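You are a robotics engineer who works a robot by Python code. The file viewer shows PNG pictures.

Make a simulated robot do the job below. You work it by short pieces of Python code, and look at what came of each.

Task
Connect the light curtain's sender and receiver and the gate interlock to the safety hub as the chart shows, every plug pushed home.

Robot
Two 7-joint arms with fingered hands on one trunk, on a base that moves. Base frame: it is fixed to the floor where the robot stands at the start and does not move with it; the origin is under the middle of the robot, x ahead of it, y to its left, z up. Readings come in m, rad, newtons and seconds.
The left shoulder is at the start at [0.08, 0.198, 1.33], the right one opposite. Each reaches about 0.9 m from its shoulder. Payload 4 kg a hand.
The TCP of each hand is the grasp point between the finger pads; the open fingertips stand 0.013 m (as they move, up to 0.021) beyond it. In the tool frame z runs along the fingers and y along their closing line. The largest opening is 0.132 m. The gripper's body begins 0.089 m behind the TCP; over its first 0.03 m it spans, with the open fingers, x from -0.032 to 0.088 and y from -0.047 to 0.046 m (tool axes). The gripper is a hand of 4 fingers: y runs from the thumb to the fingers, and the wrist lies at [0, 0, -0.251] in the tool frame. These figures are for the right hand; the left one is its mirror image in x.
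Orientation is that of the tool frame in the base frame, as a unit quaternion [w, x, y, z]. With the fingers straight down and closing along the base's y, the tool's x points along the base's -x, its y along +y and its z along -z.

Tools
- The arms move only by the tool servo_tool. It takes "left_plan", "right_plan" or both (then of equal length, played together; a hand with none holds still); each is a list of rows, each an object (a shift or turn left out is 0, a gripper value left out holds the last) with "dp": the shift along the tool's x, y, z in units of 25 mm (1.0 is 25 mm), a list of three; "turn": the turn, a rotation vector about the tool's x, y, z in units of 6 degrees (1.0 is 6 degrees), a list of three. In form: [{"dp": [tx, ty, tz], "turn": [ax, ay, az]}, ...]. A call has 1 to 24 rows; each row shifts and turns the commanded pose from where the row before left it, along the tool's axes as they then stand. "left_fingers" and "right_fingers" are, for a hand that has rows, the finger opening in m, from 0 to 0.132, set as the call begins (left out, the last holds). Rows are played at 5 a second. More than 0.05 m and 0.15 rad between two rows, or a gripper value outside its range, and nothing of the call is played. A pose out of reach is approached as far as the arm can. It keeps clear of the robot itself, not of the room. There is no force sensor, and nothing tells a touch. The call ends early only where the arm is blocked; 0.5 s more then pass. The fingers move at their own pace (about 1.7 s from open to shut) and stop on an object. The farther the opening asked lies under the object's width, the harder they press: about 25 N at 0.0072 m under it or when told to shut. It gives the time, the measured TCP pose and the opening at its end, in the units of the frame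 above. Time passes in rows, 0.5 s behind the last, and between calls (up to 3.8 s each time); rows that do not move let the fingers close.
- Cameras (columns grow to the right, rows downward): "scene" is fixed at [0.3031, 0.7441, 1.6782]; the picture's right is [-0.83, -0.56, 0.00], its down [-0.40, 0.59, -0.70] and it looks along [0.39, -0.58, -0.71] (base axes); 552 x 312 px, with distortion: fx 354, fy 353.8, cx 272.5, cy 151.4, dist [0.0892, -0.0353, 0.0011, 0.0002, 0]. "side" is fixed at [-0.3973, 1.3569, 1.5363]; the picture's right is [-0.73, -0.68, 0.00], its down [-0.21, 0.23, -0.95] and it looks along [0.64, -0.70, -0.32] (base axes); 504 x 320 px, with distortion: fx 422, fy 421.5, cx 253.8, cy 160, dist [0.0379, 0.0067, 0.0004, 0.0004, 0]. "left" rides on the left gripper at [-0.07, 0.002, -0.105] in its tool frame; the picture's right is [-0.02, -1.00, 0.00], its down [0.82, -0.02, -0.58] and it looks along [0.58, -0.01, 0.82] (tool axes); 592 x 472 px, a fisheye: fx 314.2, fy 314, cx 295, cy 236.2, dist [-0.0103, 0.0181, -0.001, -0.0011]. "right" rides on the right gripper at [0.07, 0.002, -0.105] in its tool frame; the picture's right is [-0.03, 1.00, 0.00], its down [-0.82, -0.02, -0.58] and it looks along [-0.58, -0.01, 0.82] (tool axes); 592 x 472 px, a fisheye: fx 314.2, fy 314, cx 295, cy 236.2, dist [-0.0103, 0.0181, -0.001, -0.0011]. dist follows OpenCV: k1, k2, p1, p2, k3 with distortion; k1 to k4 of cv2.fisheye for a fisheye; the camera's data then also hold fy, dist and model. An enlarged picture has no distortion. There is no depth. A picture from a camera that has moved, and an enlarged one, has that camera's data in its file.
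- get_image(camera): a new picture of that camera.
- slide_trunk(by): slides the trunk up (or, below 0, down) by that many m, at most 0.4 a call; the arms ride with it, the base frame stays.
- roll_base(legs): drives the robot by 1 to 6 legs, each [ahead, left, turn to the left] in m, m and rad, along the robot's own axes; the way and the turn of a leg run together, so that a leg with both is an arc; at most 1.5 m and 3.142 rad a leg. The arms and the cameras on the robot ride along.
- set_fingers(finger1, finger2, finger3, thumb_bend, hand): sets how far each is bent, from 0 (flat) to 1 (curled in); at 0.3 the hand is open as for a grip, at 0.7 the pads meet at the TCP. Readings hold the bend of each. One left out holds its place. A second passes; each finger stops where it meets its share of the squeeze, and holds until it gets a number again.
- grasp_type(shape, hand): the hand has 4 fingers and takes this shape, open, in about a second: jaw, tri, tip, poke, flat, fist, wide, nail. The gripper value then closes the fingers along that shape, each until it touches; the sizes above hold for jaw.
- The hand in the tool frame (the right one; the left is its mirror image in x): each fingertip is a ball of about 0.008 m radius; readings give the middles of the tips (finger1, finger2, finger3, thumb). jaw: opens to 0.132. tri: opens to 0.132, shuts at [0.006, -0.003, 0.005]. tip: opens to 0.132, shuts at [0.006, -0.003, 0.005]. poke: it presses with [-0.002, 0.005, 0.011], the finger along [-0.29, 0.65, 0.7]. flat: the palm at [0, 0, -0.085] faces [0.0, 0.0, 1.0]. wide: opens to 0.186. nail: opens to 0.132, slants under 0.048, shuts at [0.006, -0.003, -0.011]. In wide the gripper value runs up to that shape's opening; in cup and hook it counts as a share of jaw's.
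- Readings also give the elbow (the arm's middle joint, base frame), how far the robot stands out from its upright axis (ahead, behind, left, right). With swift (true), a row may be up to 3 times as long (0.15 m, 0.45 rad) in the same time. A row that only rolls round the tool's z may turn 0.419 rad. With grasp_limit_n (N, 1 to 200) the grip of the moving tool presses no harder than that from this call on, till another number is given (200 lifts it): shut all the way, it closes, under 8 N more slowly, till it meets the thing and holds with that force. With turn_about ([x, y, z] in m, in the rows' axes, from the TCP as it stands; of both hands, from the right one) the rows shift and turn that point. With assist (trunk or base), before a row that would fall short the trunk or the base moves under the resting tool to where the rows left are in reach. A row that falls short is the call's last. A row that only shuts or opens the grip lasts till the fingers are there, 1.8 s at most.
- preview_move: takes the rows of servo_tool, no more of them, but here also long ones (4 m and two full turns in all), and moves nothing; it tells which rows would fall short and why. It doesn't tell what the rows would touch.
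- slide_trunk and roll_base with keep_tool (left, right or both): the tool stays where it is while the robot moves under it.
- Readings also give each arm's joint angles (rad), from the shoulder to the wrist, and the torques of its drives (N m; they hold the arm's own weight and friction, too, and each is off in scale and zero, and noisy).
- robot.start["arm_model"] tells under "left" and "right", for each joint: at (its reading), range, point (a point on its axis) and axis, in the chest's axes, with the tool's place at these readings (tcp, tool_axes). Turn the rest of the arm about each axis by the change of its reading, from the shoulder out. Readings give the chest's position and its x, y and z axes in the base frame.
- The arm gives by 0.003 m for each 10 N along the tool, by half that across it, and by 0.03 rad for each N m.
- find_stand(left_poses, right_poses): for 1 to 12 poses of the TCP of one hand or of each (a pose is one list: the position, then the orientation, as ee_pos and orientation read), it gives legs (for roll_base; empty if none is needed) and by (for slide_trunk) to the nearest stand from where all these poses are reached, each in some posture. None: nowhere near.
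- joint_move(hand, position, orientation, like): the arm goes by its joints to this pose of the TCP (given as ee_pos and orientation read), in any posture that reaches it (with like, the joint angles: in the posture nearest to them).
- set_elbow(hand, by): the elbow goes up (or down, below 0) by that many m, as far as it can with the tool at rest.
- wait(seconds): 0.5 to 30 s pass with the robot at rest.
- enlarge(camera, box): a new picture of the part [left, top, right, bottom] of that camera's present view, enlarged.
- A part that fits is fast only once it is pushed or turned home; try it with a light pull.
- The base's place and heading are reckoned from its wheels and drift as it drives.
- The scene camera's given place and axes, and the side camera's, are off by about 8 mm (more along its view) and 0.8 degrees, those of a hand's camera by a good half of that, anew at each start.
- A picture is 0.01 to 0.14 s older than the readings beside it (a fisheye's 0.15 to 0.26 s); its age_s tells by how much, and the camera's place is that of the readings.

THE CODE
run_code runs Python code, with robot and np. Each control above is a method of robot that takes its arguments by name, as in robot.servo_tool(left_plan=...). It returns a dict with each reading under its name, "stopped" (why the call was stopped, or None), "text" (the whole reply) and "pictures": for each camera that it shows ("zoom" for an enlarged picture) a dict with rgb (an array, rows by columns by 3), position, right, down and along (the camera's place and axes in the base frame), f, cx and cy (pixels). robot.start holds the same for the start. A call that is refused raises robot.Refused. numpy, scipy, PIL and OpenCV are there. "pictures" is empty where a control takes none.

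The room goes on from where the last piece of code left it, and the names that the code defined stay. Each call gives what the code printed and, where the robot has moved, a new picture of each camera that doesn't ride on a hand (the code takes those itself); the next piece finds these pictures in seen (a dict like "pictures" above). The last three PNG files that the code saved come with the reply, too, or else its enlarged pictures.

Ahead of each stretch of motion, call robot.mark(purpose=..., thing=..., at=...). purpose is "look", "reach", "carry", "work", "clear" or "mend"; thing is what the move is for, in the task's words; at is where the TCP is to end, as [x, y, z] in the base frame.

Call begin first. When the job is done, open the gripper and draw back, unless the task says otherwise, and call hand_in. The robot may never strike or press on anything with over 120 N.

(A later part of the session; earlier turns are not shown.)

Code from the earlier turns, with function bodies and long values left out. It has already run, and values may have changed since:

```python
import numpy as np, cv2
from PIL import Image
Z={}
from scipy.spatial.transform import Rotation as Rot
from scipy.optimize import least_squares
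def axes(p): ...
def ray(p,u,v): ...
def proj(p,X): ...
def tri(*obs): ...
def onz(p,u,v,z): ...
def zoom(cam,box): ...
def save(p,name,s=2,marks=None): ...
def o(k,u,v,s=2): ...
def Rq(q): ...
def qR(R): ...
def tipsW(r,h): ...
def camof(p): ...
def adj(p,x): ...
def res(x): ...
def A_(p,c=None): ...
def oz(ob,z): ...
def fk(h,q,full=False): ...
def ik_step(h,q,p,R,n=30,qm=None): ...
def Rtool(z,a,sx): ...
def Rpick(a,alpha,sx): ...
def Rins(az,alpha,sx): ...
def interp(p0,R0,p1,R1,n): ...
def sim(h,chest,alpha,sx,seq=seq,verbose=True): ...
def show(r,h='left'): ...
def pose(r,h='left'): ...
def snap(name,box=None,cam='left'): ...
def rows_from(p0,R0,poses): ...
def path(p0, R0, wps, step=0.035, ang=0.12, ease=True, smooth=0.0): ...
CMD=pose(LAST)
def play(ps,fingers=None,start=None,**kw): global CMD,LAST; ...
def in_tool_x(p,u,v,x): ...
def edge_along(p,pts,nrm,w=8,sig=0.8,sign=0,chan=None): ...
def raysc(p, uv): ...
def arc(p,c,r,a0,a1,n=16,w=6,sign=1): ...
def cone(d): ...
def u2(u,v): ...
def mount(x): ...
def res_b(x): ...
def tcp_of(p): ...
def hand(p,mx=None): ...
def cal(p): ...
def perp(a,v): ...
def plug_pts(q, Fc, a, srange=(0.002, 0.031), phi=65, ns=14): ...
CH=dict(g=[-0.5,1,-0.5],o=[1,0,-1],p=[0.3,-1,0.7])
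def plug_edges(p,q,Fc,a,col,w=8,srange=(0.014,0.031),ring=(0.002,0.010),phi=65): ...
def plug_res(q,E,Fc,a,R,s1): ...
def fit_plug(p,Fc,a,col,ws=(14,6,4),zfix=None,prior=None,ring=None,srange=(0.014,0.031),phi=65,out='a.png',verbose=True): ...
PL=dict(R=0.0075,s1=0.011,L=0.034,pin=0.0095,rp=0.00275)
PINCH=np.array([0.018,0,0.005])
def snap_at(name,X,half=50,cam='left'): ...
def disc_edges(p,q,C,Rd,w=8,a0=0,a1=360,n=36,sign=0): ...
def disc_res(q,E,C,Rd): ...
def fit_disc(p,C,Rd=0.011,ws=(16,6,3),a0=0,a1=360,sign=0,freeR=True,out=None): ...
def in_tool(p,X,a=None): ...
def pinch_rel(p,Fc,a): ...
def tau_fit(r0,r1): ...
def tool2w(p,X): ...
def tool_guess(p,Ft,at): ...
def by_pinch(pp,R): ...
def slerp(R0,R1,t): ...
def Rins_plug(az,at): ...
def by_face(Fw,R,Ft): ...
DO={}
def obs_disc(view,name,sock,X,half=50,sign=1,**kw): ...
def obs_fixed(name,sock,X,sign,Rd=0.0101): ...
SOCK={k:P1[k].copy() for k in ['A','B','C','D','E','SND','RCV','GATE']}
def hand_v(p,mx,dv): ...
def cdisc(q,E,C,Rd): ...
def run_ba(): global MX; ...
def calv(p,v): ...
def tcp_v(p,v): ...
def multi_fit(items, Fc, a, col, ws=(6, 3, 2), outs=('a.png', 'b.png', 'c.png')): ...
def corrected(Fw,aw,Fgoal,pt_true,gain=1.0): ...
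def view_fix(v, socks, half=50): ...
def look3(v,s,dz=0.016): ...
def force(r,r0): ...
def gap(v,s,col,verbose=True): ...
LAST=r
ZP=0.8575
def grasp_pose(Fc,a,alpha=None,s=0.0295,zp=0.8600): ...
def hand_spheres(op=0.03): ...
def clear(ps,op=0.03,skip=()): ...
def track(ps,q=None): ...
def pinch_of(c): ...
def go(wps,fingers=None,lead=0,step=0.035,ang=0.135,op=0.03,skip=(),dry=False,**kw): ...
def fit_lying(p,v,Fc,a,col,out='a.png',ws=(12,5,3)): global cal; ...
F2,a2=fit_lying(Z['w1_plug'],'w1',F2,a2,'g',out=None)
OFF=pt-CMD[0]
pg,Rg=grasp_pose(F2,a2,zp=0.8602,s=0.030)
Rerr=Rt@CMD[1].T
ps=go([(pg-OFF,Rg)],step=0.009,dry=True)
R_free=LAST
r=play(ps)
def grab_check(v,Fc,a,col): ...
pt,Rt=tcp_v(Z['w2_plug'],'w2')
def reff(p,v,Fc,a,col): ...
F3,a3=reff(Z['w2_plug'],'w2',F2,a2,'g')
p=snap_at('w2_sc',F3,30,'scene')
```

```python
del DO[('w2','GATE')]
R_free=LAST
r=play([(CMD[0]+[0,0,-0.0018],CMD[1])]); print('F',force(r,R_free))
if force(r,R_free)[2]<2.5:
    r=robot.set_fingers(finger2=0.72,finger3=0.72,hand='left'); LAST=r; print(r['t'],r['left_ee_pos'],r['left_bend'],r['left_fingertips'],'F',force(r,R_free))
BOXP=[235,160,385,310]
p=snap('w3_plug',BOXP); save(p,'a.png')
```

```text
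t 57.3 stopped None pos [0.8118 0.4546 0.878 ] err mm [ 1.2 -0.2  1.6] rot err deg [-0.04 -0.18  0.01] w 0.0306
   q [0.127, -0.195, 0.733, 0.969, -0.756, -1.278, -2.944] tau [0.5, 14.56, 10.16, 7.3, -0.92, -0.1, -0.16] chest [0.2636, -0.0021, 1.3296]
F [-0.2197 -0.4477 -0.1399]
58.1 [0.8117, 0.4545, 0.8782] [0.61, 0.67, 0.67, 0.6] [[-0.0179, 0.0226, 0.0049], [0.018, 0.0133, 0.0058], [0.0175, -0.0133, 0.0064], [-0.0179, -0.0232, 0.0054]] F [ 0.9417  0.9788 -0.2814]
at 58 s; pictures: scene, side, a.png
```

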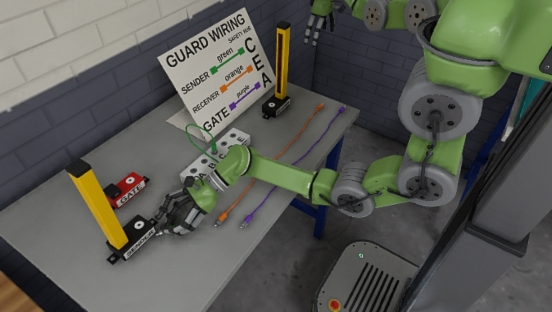

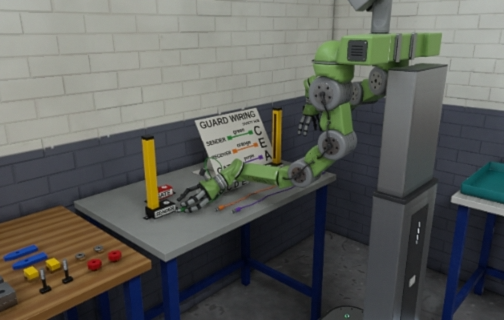

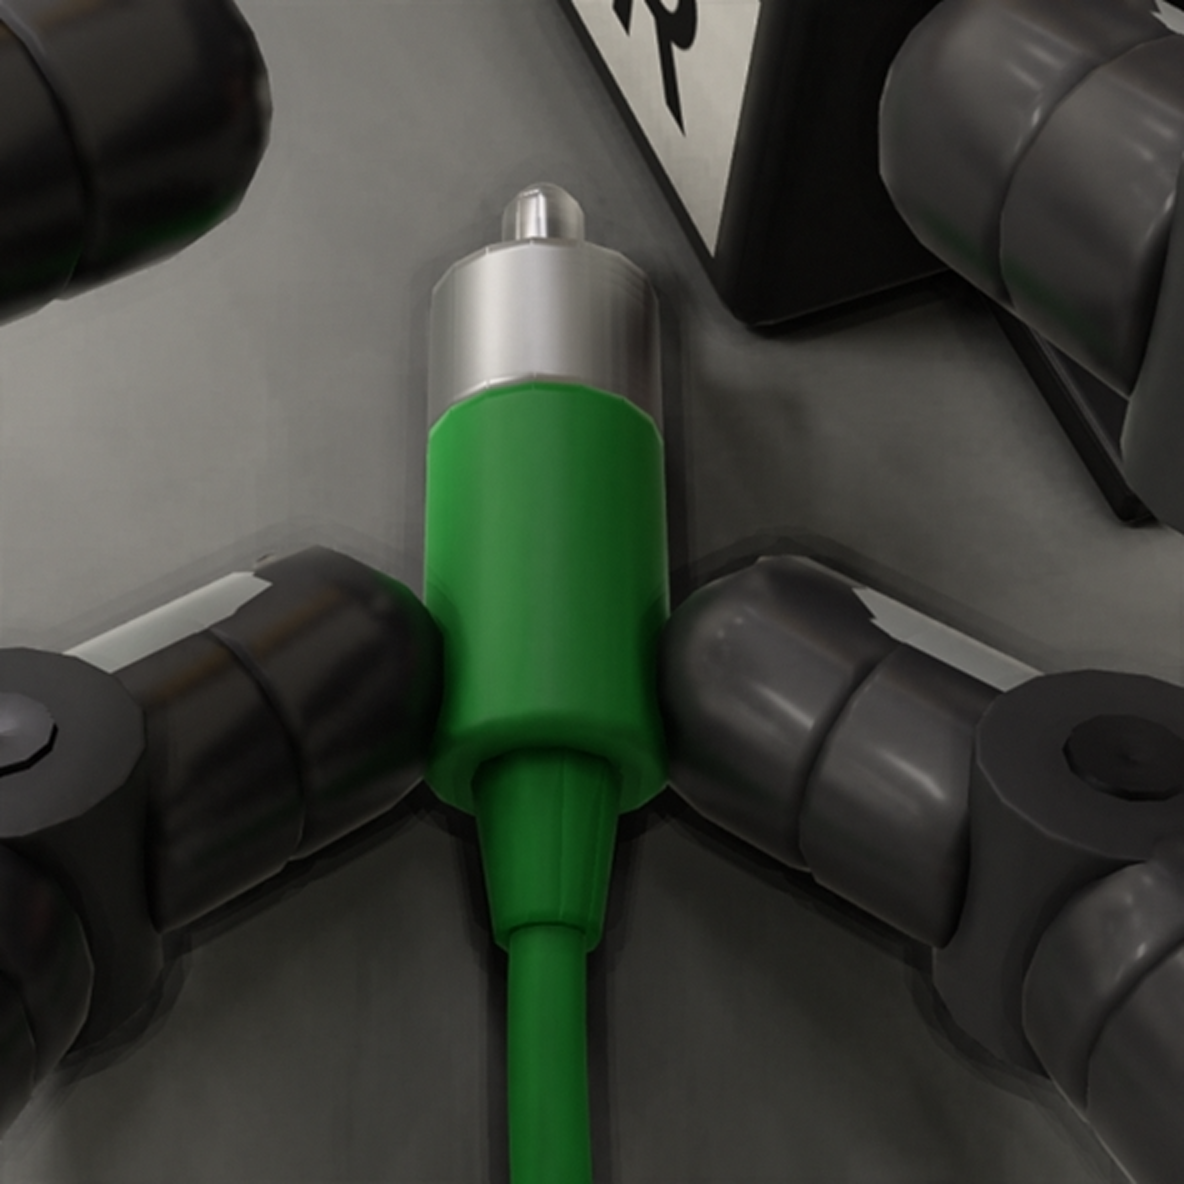

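```python
OFF=np.array([0.001,-0.0008,0.002])
AT0=np.array([-np.sin(np.radians(25)),0,np.cos(np.radians(25))])
def nominal_in_hand(s=0.030,e=0.0028):
    n=np.cross([0,1,0],AT0); return PINCH+s*AT0+e*n,AT0.copy()
Ft,at=nominal_in_hand(); print(Ft)
def hover_pose(s,az,h=0.035): 
    R=Rins_plug(az,at); return (SOCK[s]+[0,0,h]-R@Ft-OFF,R)
g=hover_pose('SND',45,0.04); R0=CMD[1]; pp0=pinch_of(CMD)
wps=[by_pinch(pp0+[-0.003,-0.008,0.045],R0),by_pinch([0.84,0.43,0.985],slerp(R0,g[1],0.3)),by_pinch([0.90,0.435,1.02],slerp(R0,g[1],0.72)),by_pinch([0.89,0.47,1.0],g[1]),g]
ps=go(wps,dry=True,step=0.03,ang=0.135)
print(track(ps))
```

```text
[0.0079 0.     0.0334]
rows 27 clear {'table': (np.float64(16.1), 0, [0.018, 0.023, 0.005]), 'snd': (np.float64(22.5), 0, [-0.018, -0.023, 0.005]), 'sndpost': (np.float64(17.4), 26, [0.018, -0.033, -0.004]), 'sndlug': (np.float64(19.4), 0, [0.018, -0.023, 0.005])}
every row is in reach
left fingertips at the last pose, as now bent (base frame): [[0.855, 0.457, 0.939], [0.871, 0.488, 0.954], [0.853, 0.506, 0.954], [0.823, 0.49, 0.939]]
(array([ 0.4565,  0.0927,  0.9929,  0.8026,  0.4137, -1.7791, -0.7053]), np.float64(0.0), array([0.5 , 0.28, 1.12]), array([0.77, 0.41, 1.18]))
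at 58 s; pictures: scene, side
```

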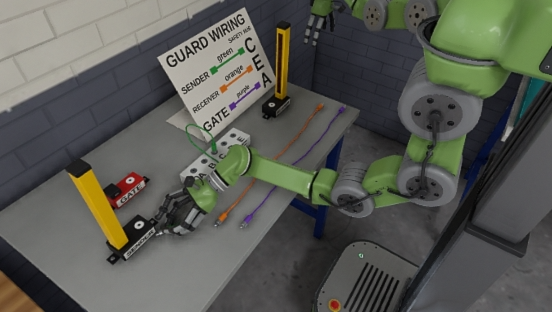

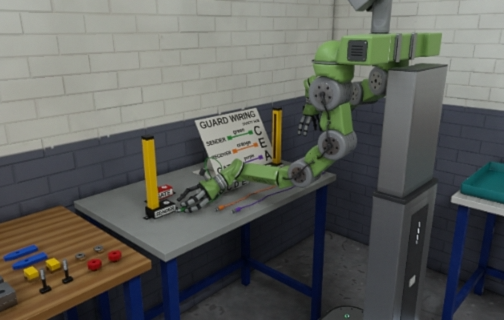

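```python
robot.mark(purpose='carry',thing='green lead, left plug',at=hover_pose('SND',45,0)[0].tolist())
r=go(wps[:3],step=0.03,ang=0.135)
p=snap('w4_plug',BOXP); save(p,'a.png')
p=snap('w4_sc',[70,80,290,280],'scene'); save(p,'b.png')
p=snap('w4_si',[130,110,290,230],'side'); save(p,'c.png')
```

```text
rows 19 clear {'table': (np.float64(15.9), 0, [0.018, 0.023, 0.005]), 'snd': (np.float64(22.3), 0, [-0.018, -0.023, 0.005]), 'sndlug': (np.float64(19.2), 0, [0.018, -0.023, 0.005])}
t 62.8 stopped None pos [0.8818 0.4311 1.0245] err mm [ 0.  -0.3  2.5] rot err deg [-0.12  0.3   0.02] w 0.0311
   q [0.222, 0.374, 0.956, 0.609, 0.257, -2.122, -1.084] tau [0.26, 23.3, 11.73, 7.43, -0.52, -0.11, -0.17] chest [0.2641, -0.0034, 1.3307]
    [0.61, 0.67, 0.66, 0.6] [[-0.0179, 0.0226, 0.0049], [0.018, 0.0133, 0.0058], [0.0175, -0.0133, 0.0064], [-0.0179, -0.0232, 0.0054]]
at 63 s; pictures: scene, side, a.png, b.png, c.png
```

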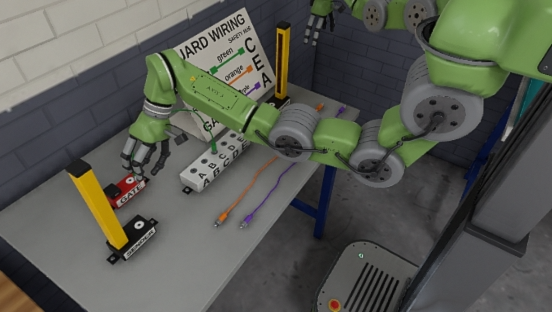

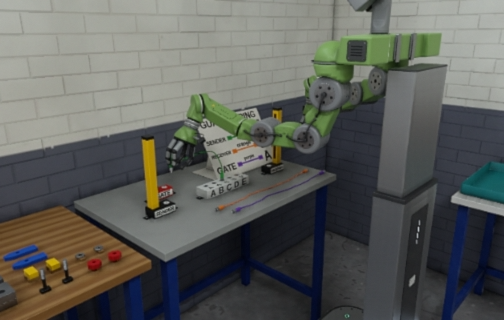

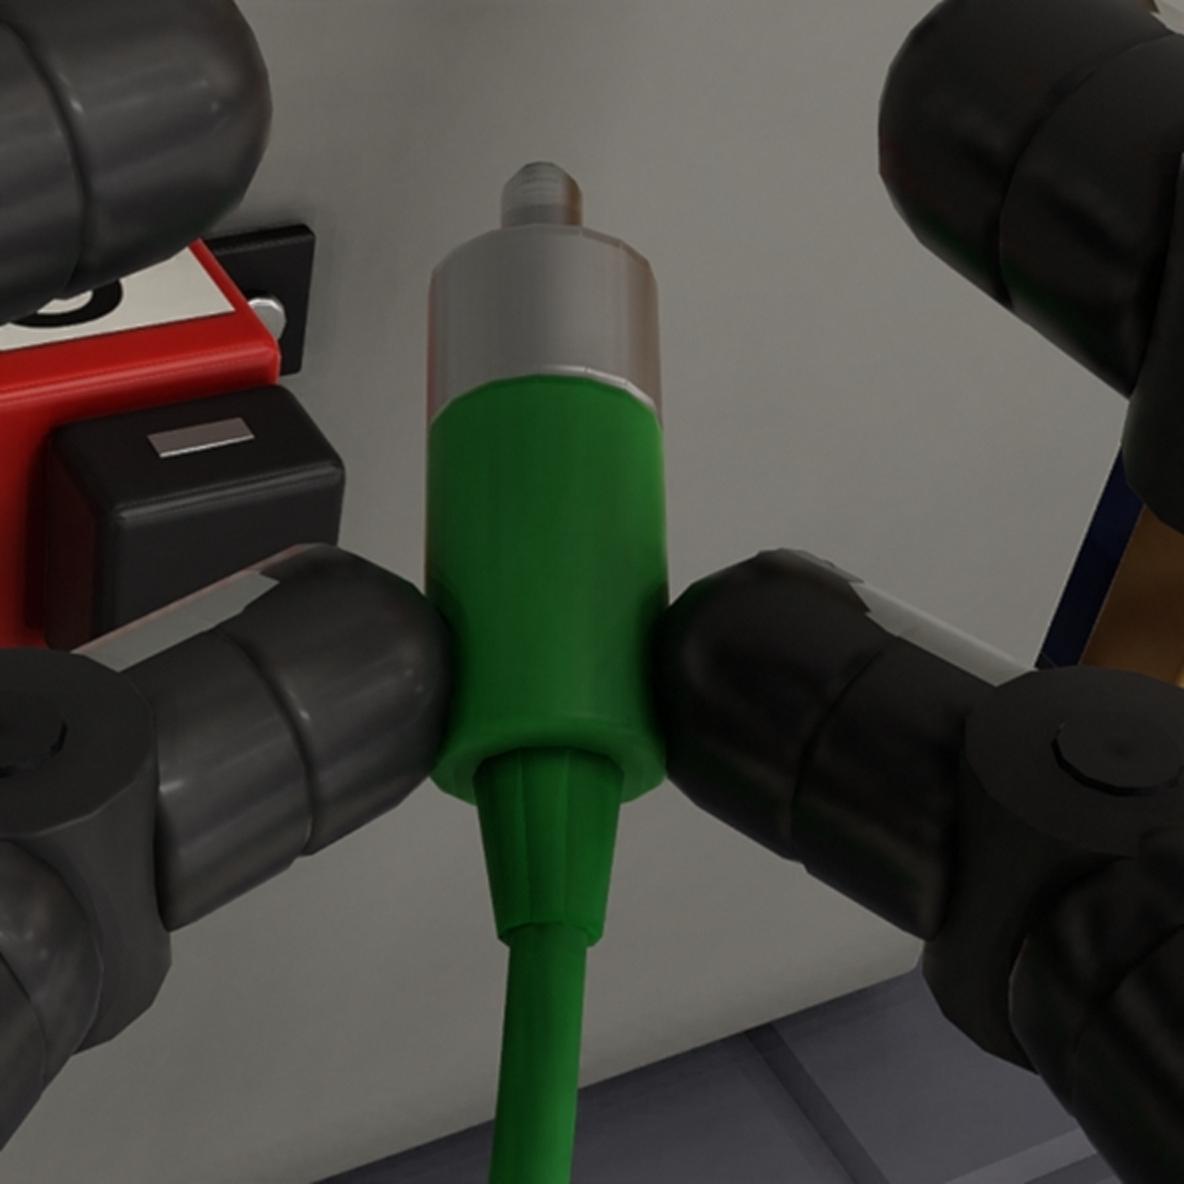

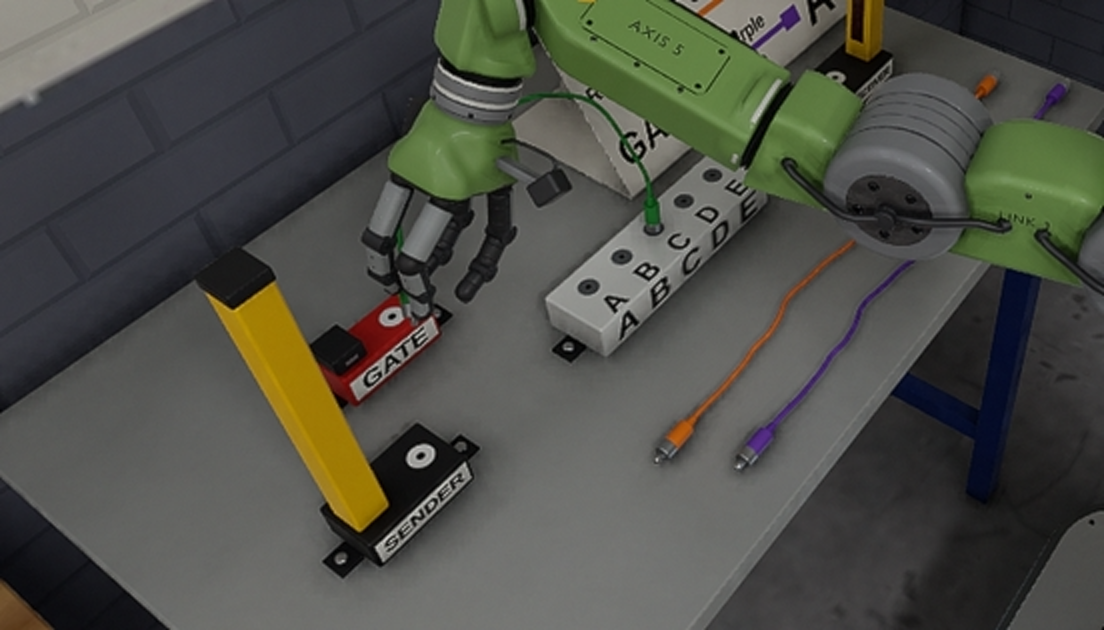

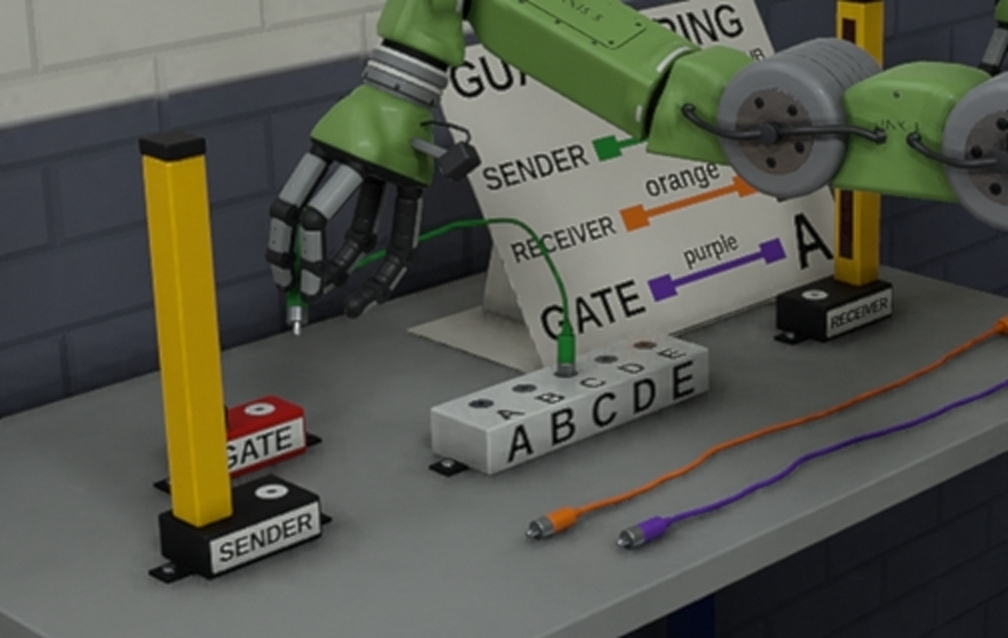

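```python
r=go(wps[3:],step=0.025,ang=0.11)
def hover_look(v,s,h=0.035):
    X=SOCK[s]+[0,0,h+0.012]
    ph=snap_at(v+'_p',X,55); psc=snap_at(v+'_sc',SOCK[s]+[0,0,h*0.8+0.01],35,'scene'); psi=snap_at(v+'_si',SOCK[s]+[0,0,h*0.8+0.01],25,'side')
    pt,Rt=tcp_v(ph,v); Fw,aw=pt+Rt@Ft,Rt@at
    for p,o_ in ((ph,'a.png'),(psc,'b.png'),(psi,'c.png')):
        q=calv(p,v); save(p,o_,marks=proj(q,[Fw+0.0095*aw,Fw-0.0435*aw,SOCK[s]]))
    return Fw,aw
view_fix('w5',{'SND':{}})
Fw,aw=hover_look('w5','SND',0.04); print(Fw-SOCK['SND'],aw)
```

```text
rows 12 clear {'sndpost': (np.float64(17.4), 11, [0.018, -0.033, -0.004])}
t 65.5 stopped None pos [0.8484 0.4837 0.9518] err mm [0.  0.1 1.5] rot err deg [ 0.03  0.01 -0.06] w 0.0311
   q [0.461, 0.075, 1.028, 0.789, 0.417, -1.777, -0.709] tau [0.01, 20.11, 11.71, 7.55, -0.26, 0.28, -0.12] chest [0.2636, -0.003, 1.3307]
    [0.61, 0.67, 0.66, 0.6] [[-0.0179, 0.0226, 0.0049], [0.018, 0.0133, 0.0058], [0.0175, -0.0133, 0.0064], [-0.0179, -0.0232, 0.0054]]
disc [0.8645 0.4979 0.8854] R mm 11.525 rms mm 0.173
view w5 [ 2.2988  2.6596 -3.8289] [-0.0135  0.0142  0.0003] cost 50.2
[0.002  0.0037 0.0365] [ 0.0012  0.0003 -1.    ]
at 66 s; pictures: scene, side, a.png, b.png, c.png
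```

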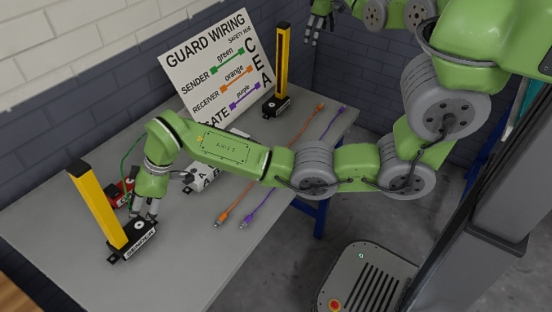

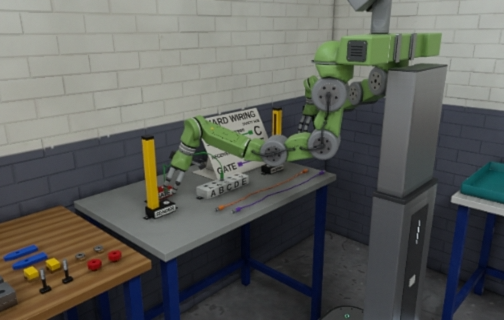

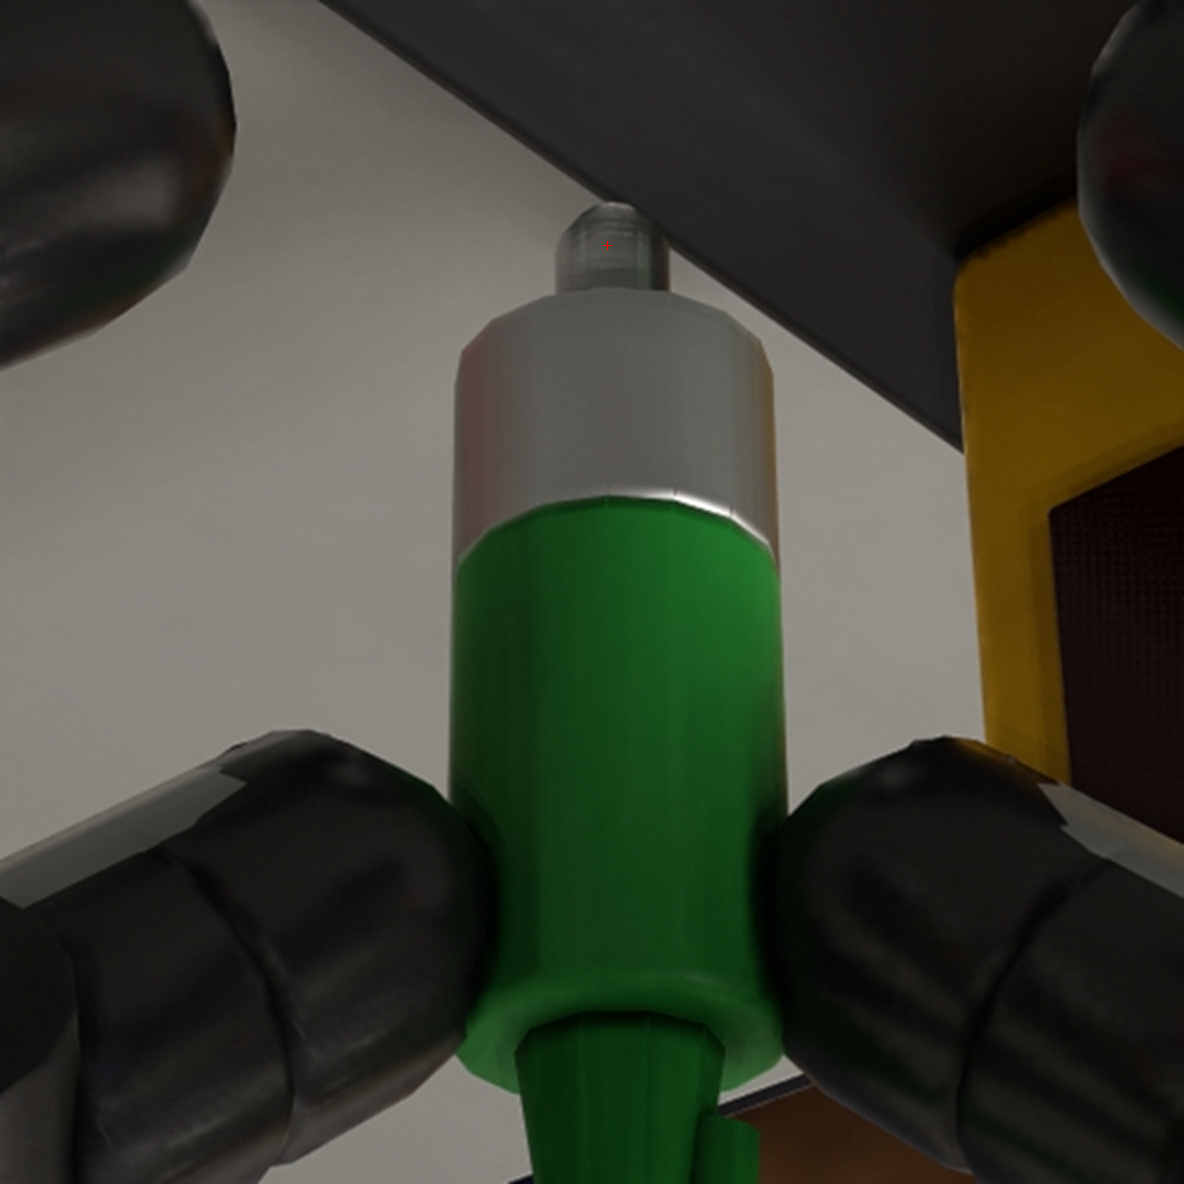

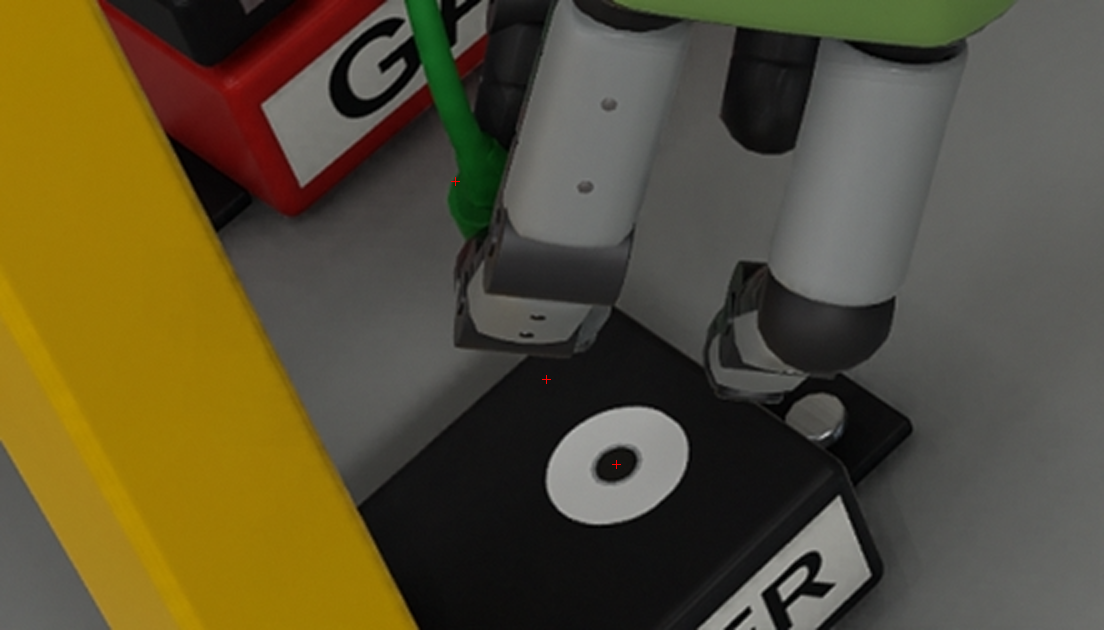

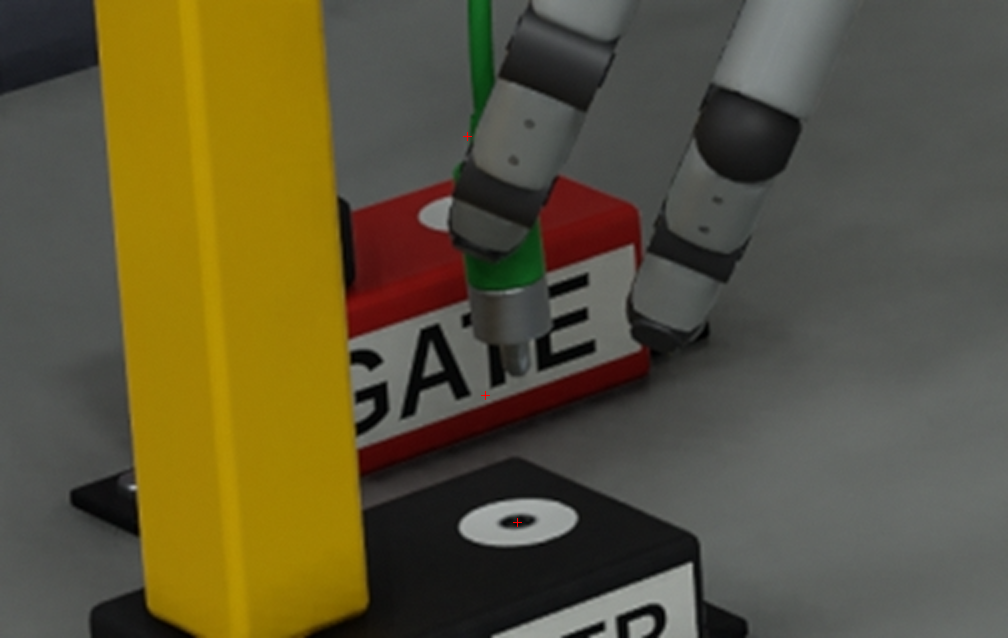

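```python
def save(p,name,s=2,marks=None):
    im=cv2.resize(np.ascontiguousarray(p['rgb']),None,fx=s,fy=s,interpolation=cv2.INTER_CUBIC)
    if marks is not None:
        for u,v in np.atleast_2d(marks):
            if np.isfinite(u) and abs(u)<5000 and abs(v)<5000: cv2.circle(im,(int(round(((u+.5)*s-.5)*8)),int(round(((v+.5)*s-.5)*8))),20,(255,0,0),-1,cv2.LINE_AA,3)
    Image.fromarray(im).save(name)
p,E=DO[('w5','SND')]; save(p,'a.png',marks=E)
p=snap('w5_full'); save(p,'b.png')
```

```text
at 66 s; pictures: a.png, b.png
```

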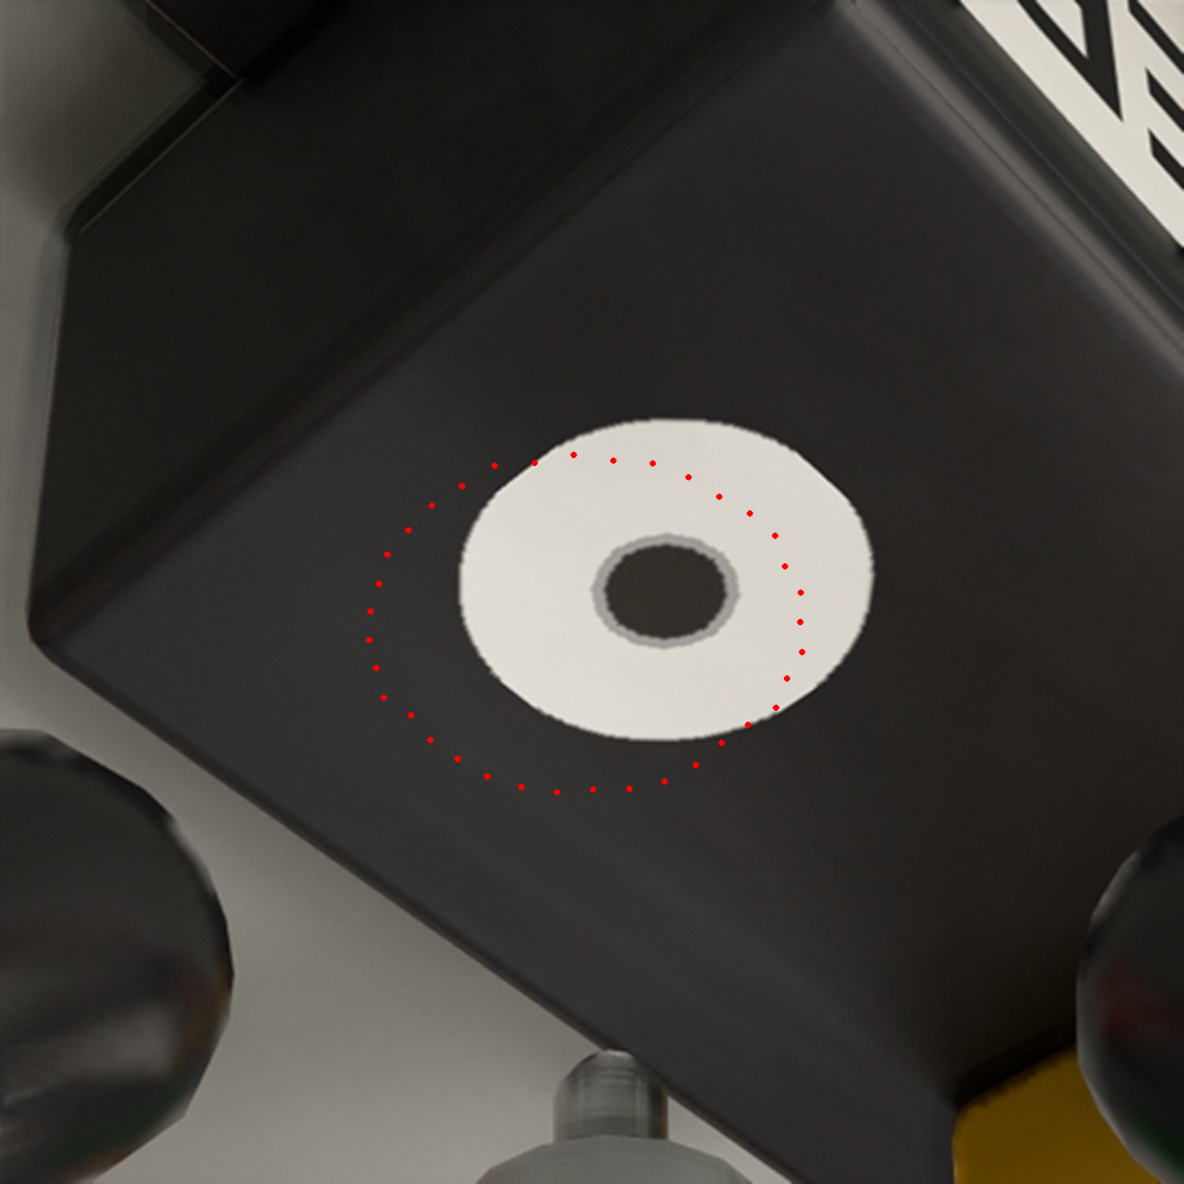

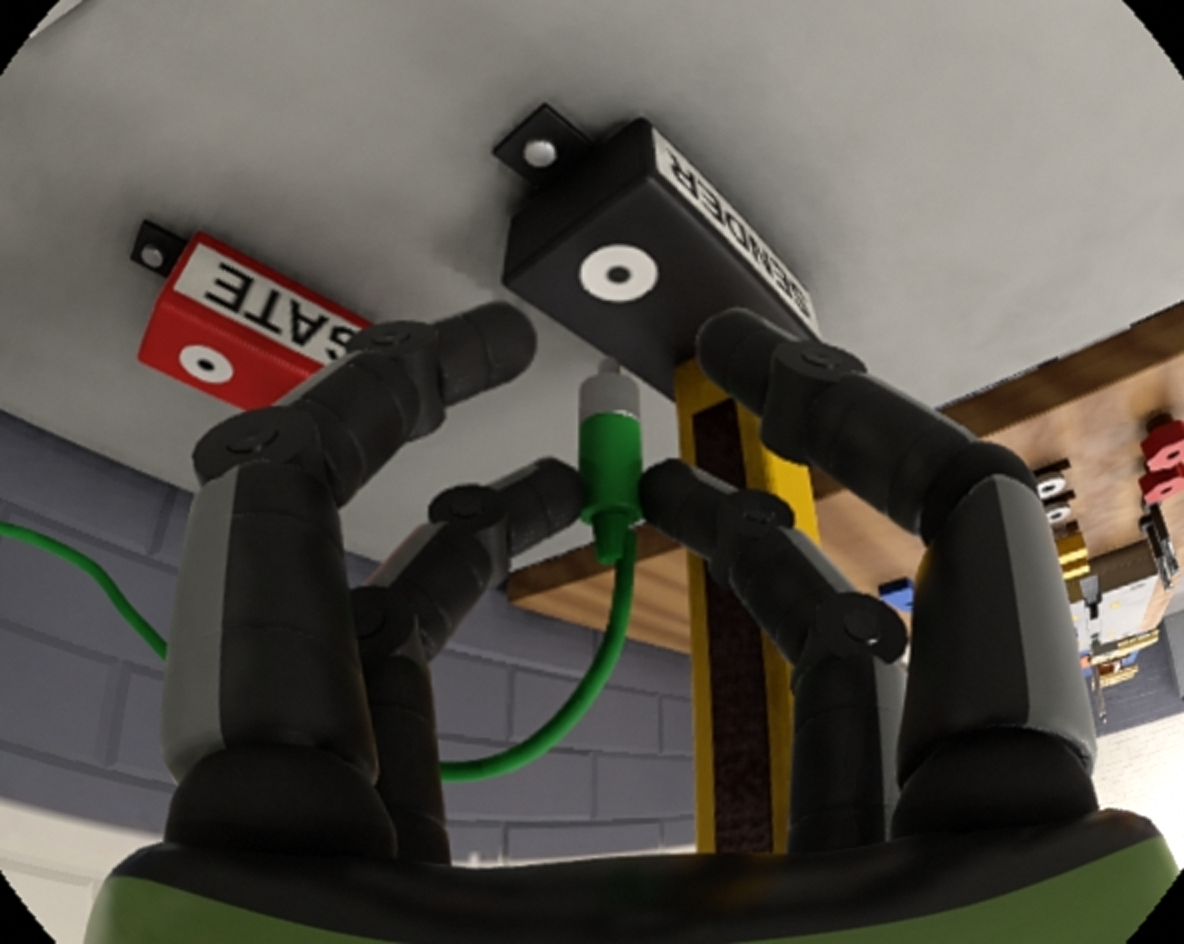

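```python
print(Z['w5_full']['age_s'])
LAST=robot.wait(seconds=0.5); print(LAST['t'],LAST['left_ee_pos'])
view_fix('w5',{'SND':{},'GATE':{}})
Fw,aw=hover_look('w5','SND',0.04); print(Fw-SOCK['SND'],aw)
```

```text
0.209
66.0 [0.8486, 0.4835, 0.9522]
disc [0.8645 0.4991 0.8854] R mm 11.145 rms mm 0.041
disc [0.9958 0.4156 0.8901] R mm 11.158 rms mm 0.032
view w5 [-0.145  -1.1786 -0.0905] [ 0.0017 -0.0118 -0.095 ] cost 8.2
[-0.0002 -0.0004  0.0407] [ 0.0013  0.0016 -1.    ]
at 66 s; pictures: scene, side, a.png, b.png, c.png
```

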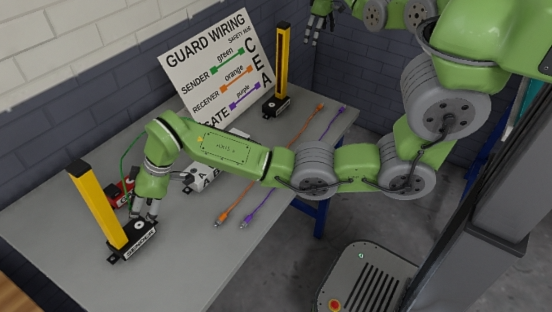

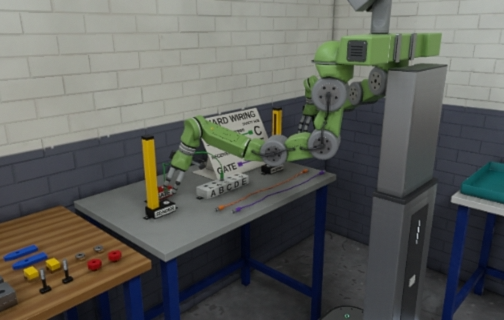

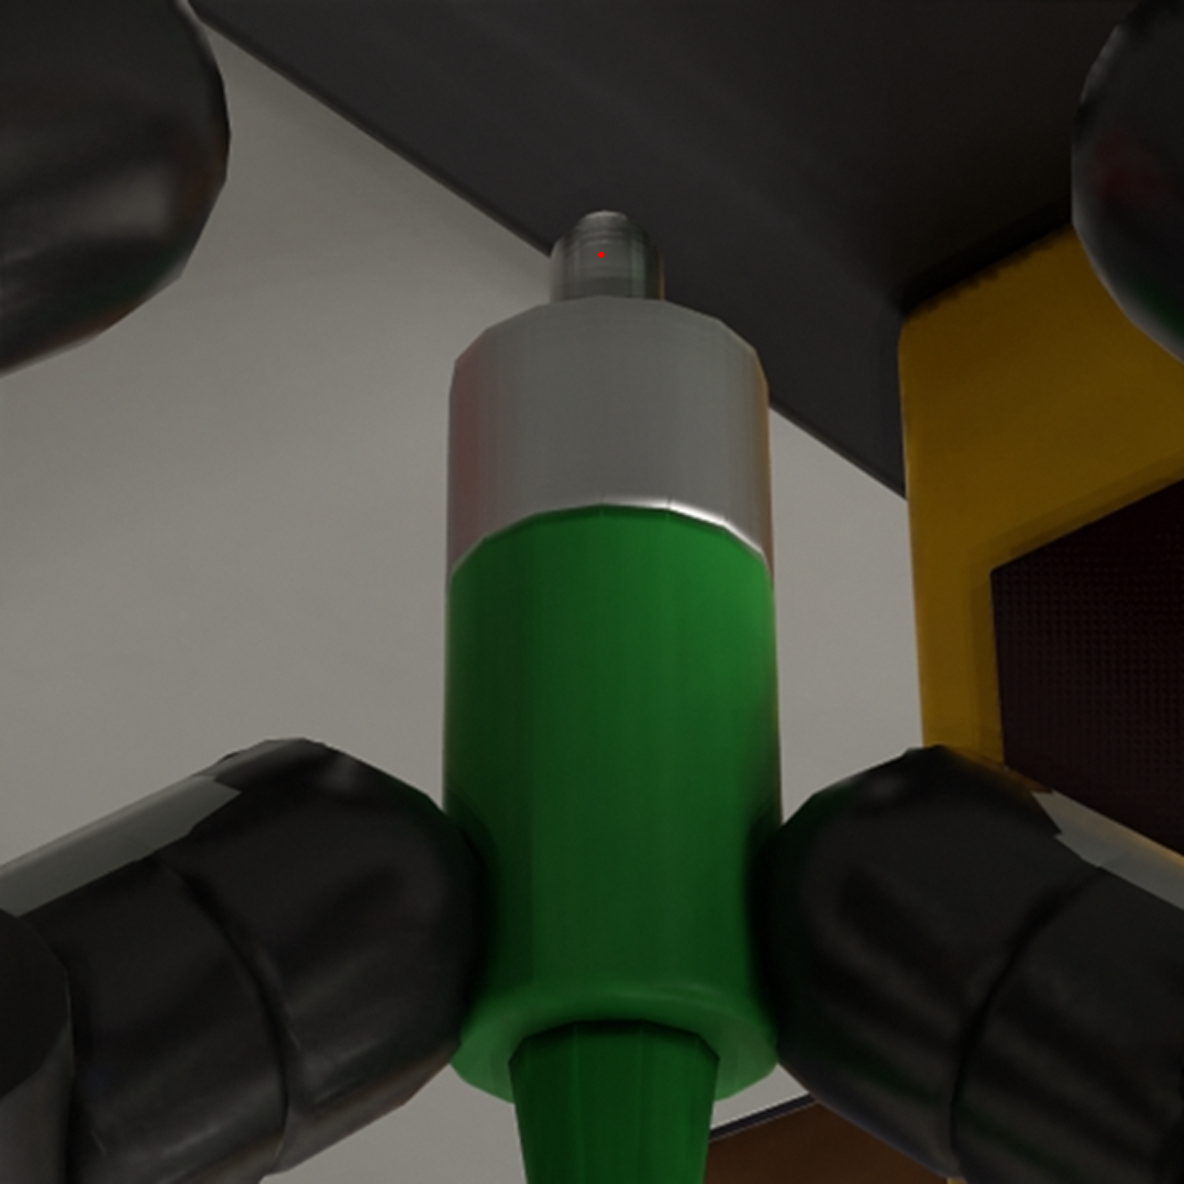

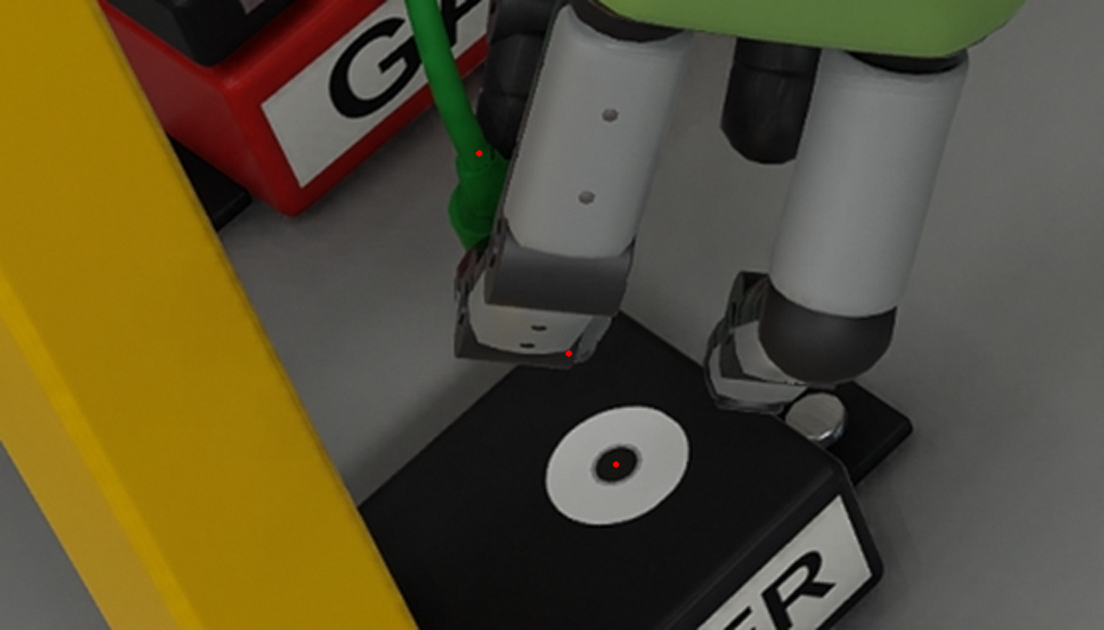

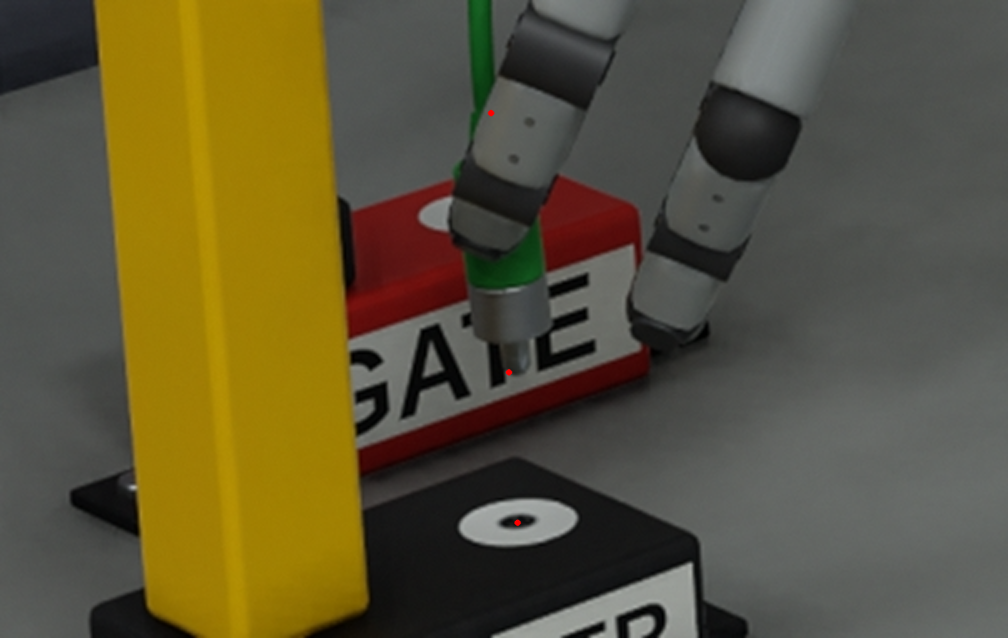

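```python
def multi_fit(items,Fc,a,col,axpts=(),ws=(6,3,2),outs=('a.png','b.png','c.png'),prior=None):
    Fc=np.array(Fc,float); a=np.array(a,float)
    for w in ws:
        Es=[]
        for p,q,spec,sg in items:
            E={}; ww=w*(2 if p['cam']=='left' else 1)
            for k,rg in spec.items():
                if k=='cb':
                    m=plug_pts(q,Fc,a,phi=rg); E[k]=edge_along(p,*m['cb'],w=ww*2 if w==ws[0] else ww,sign=1,chan=CH[col])[0]
                else:
                    m=plug_pts(q,Fc,a,rg,ns=10); side=k[1:3]
                    E[k]=edge_along(p,*m[side],w=ww if k[0]=='c' else min(ww,4),**(dict(sign=-1,chan=CH[col]) if k[0]=='c' else {}))[0]
            Es.append(E)
        e1=perp(a,np.array([.3,.8,.5])); e2=np.cross(a,e1)
        def un(x):
            aa=a+x[3]*e1+x[4]*e2; return Fc+x[:3],aa/np.linalg.norm(aa)
        def rs(x):
            F_,a_=un(x); r=[]
            for i,((p,q,spec,sg),E) in enumerate(zip(items,Es)):
                r+=list(plug_res(q,E,F_,a_,PL['R']+x[5+i],PL['s1'])/sg); r.append((x[5+i]+(0.00008 if p['cam']=='left' else 0))/0.00012)
            for q,uv,sg in axpts:
                o_,d=ray(q,*uv); n=np.cross(d,a_); r.append(np.dot(n/np.linalg.norm(n),F_-o_)/sg)
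            if prior: r+=list(prior(F_,a_))
            return np.array(r)
        s=least_squares(rs,np.zeros(5+len(items)),loss='soft_l1',x_scale=[1e-3]*3+[0.02]*2+[1e-4]*len(items)); Fc,a=un(s.x)
    sd=np.sqrt(np.diag(np.linalg.inv(s.jac.T@s.jac)))
    print('face',Fc,'axis',a,'dR',s.x[5:]*1e3,'cost',round(s.cost,1),'sd',sd[:3]*1e3,np.degrees(sd[3:5]))
    for (p,q,spec,sg),E,o_ in zip(items,Es,outs):
        if o_: save(p,o_,marks=np.vstack(list(E.values())+[plug_pts(q,Fc,a)['marks'],proj(q,Fc-0.0435*a)]))
    return Fc,a
def set_in_hand(v,Fw,aw):
    global Ft,at
    pt,Rt=tcp_v(Z[v+'_p'],v); Ft,at=Rt.T@(Fw-pt),Rt.T@aw; vv=PINCH-Ft; s=-vv@at
    print('in hand',Ft,at,'theta',round(np.degrees(np.arctan2(-at[0],at[2])),1),'s',round(s*1e3,1),'off',(vv+s*at)*1e3); return pt
HSPEC={'cs+':(0.0125,0.021),'cs-':(0.0125,0.021),'rs+':(0.002,0.01),'rs-':(0.002,0.01),'cb':60}
ph,psc,psi=Z['w5_p'],Z['w5_sc'],Z['w5_si']; qh,qsc,qsi=[calv(p,'w5') for p in (ph,psc,psi)]
tipX,e=tri((qh,*u2(606,232)),(qsi,*u2(518,375))); print(tipX-SOCK['SND'],e)
dirn=np.array([-0.707,-0.707,0]); a0=np.array([0,0,-1.])+0.058*dirn; a0/=np.linalg.norm(a0)
Fw,aw=multi_fit([(ph,qh,HSPEC,0.00008),(psi,qsi,{'cs+':(0.0125,0.016),'cs-':(0.0125,0.019)},0.0002)],tipX-0.0095*a0,a0,'g',
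   axpts=[(qsi,u2(516.5,358),0.00015),(qsi,u2(483,100),0.0003),(qsc,u2(474,150),0.0003)],outs=('a.png','c.png'))
pt=set_in_hand('w5',Fw,aw); print(Fw-SOCK['SND'])
```

```text
[-0.0016 -0.0013  0.0309] [0.0003, 0.0003]
face [0.863  0.4967 0.926 ] axis [-0.032  -0.0394 -0.9987] dR [-0.0579 -0.0685] cost 8.6 sd [0.0662 0.0707 0.054 ] [0.3068 0.1784]
in hand [ 0.0066 -0.0002  0.0329] [-0.4696  0.0054  0.8828] theta 28.0 s 30.0 off [-2.6796  0.3808 -1.4278]
[-0.0013 -0.0012  0.0406]
at 66 s; pictures: a.png, c.png
```

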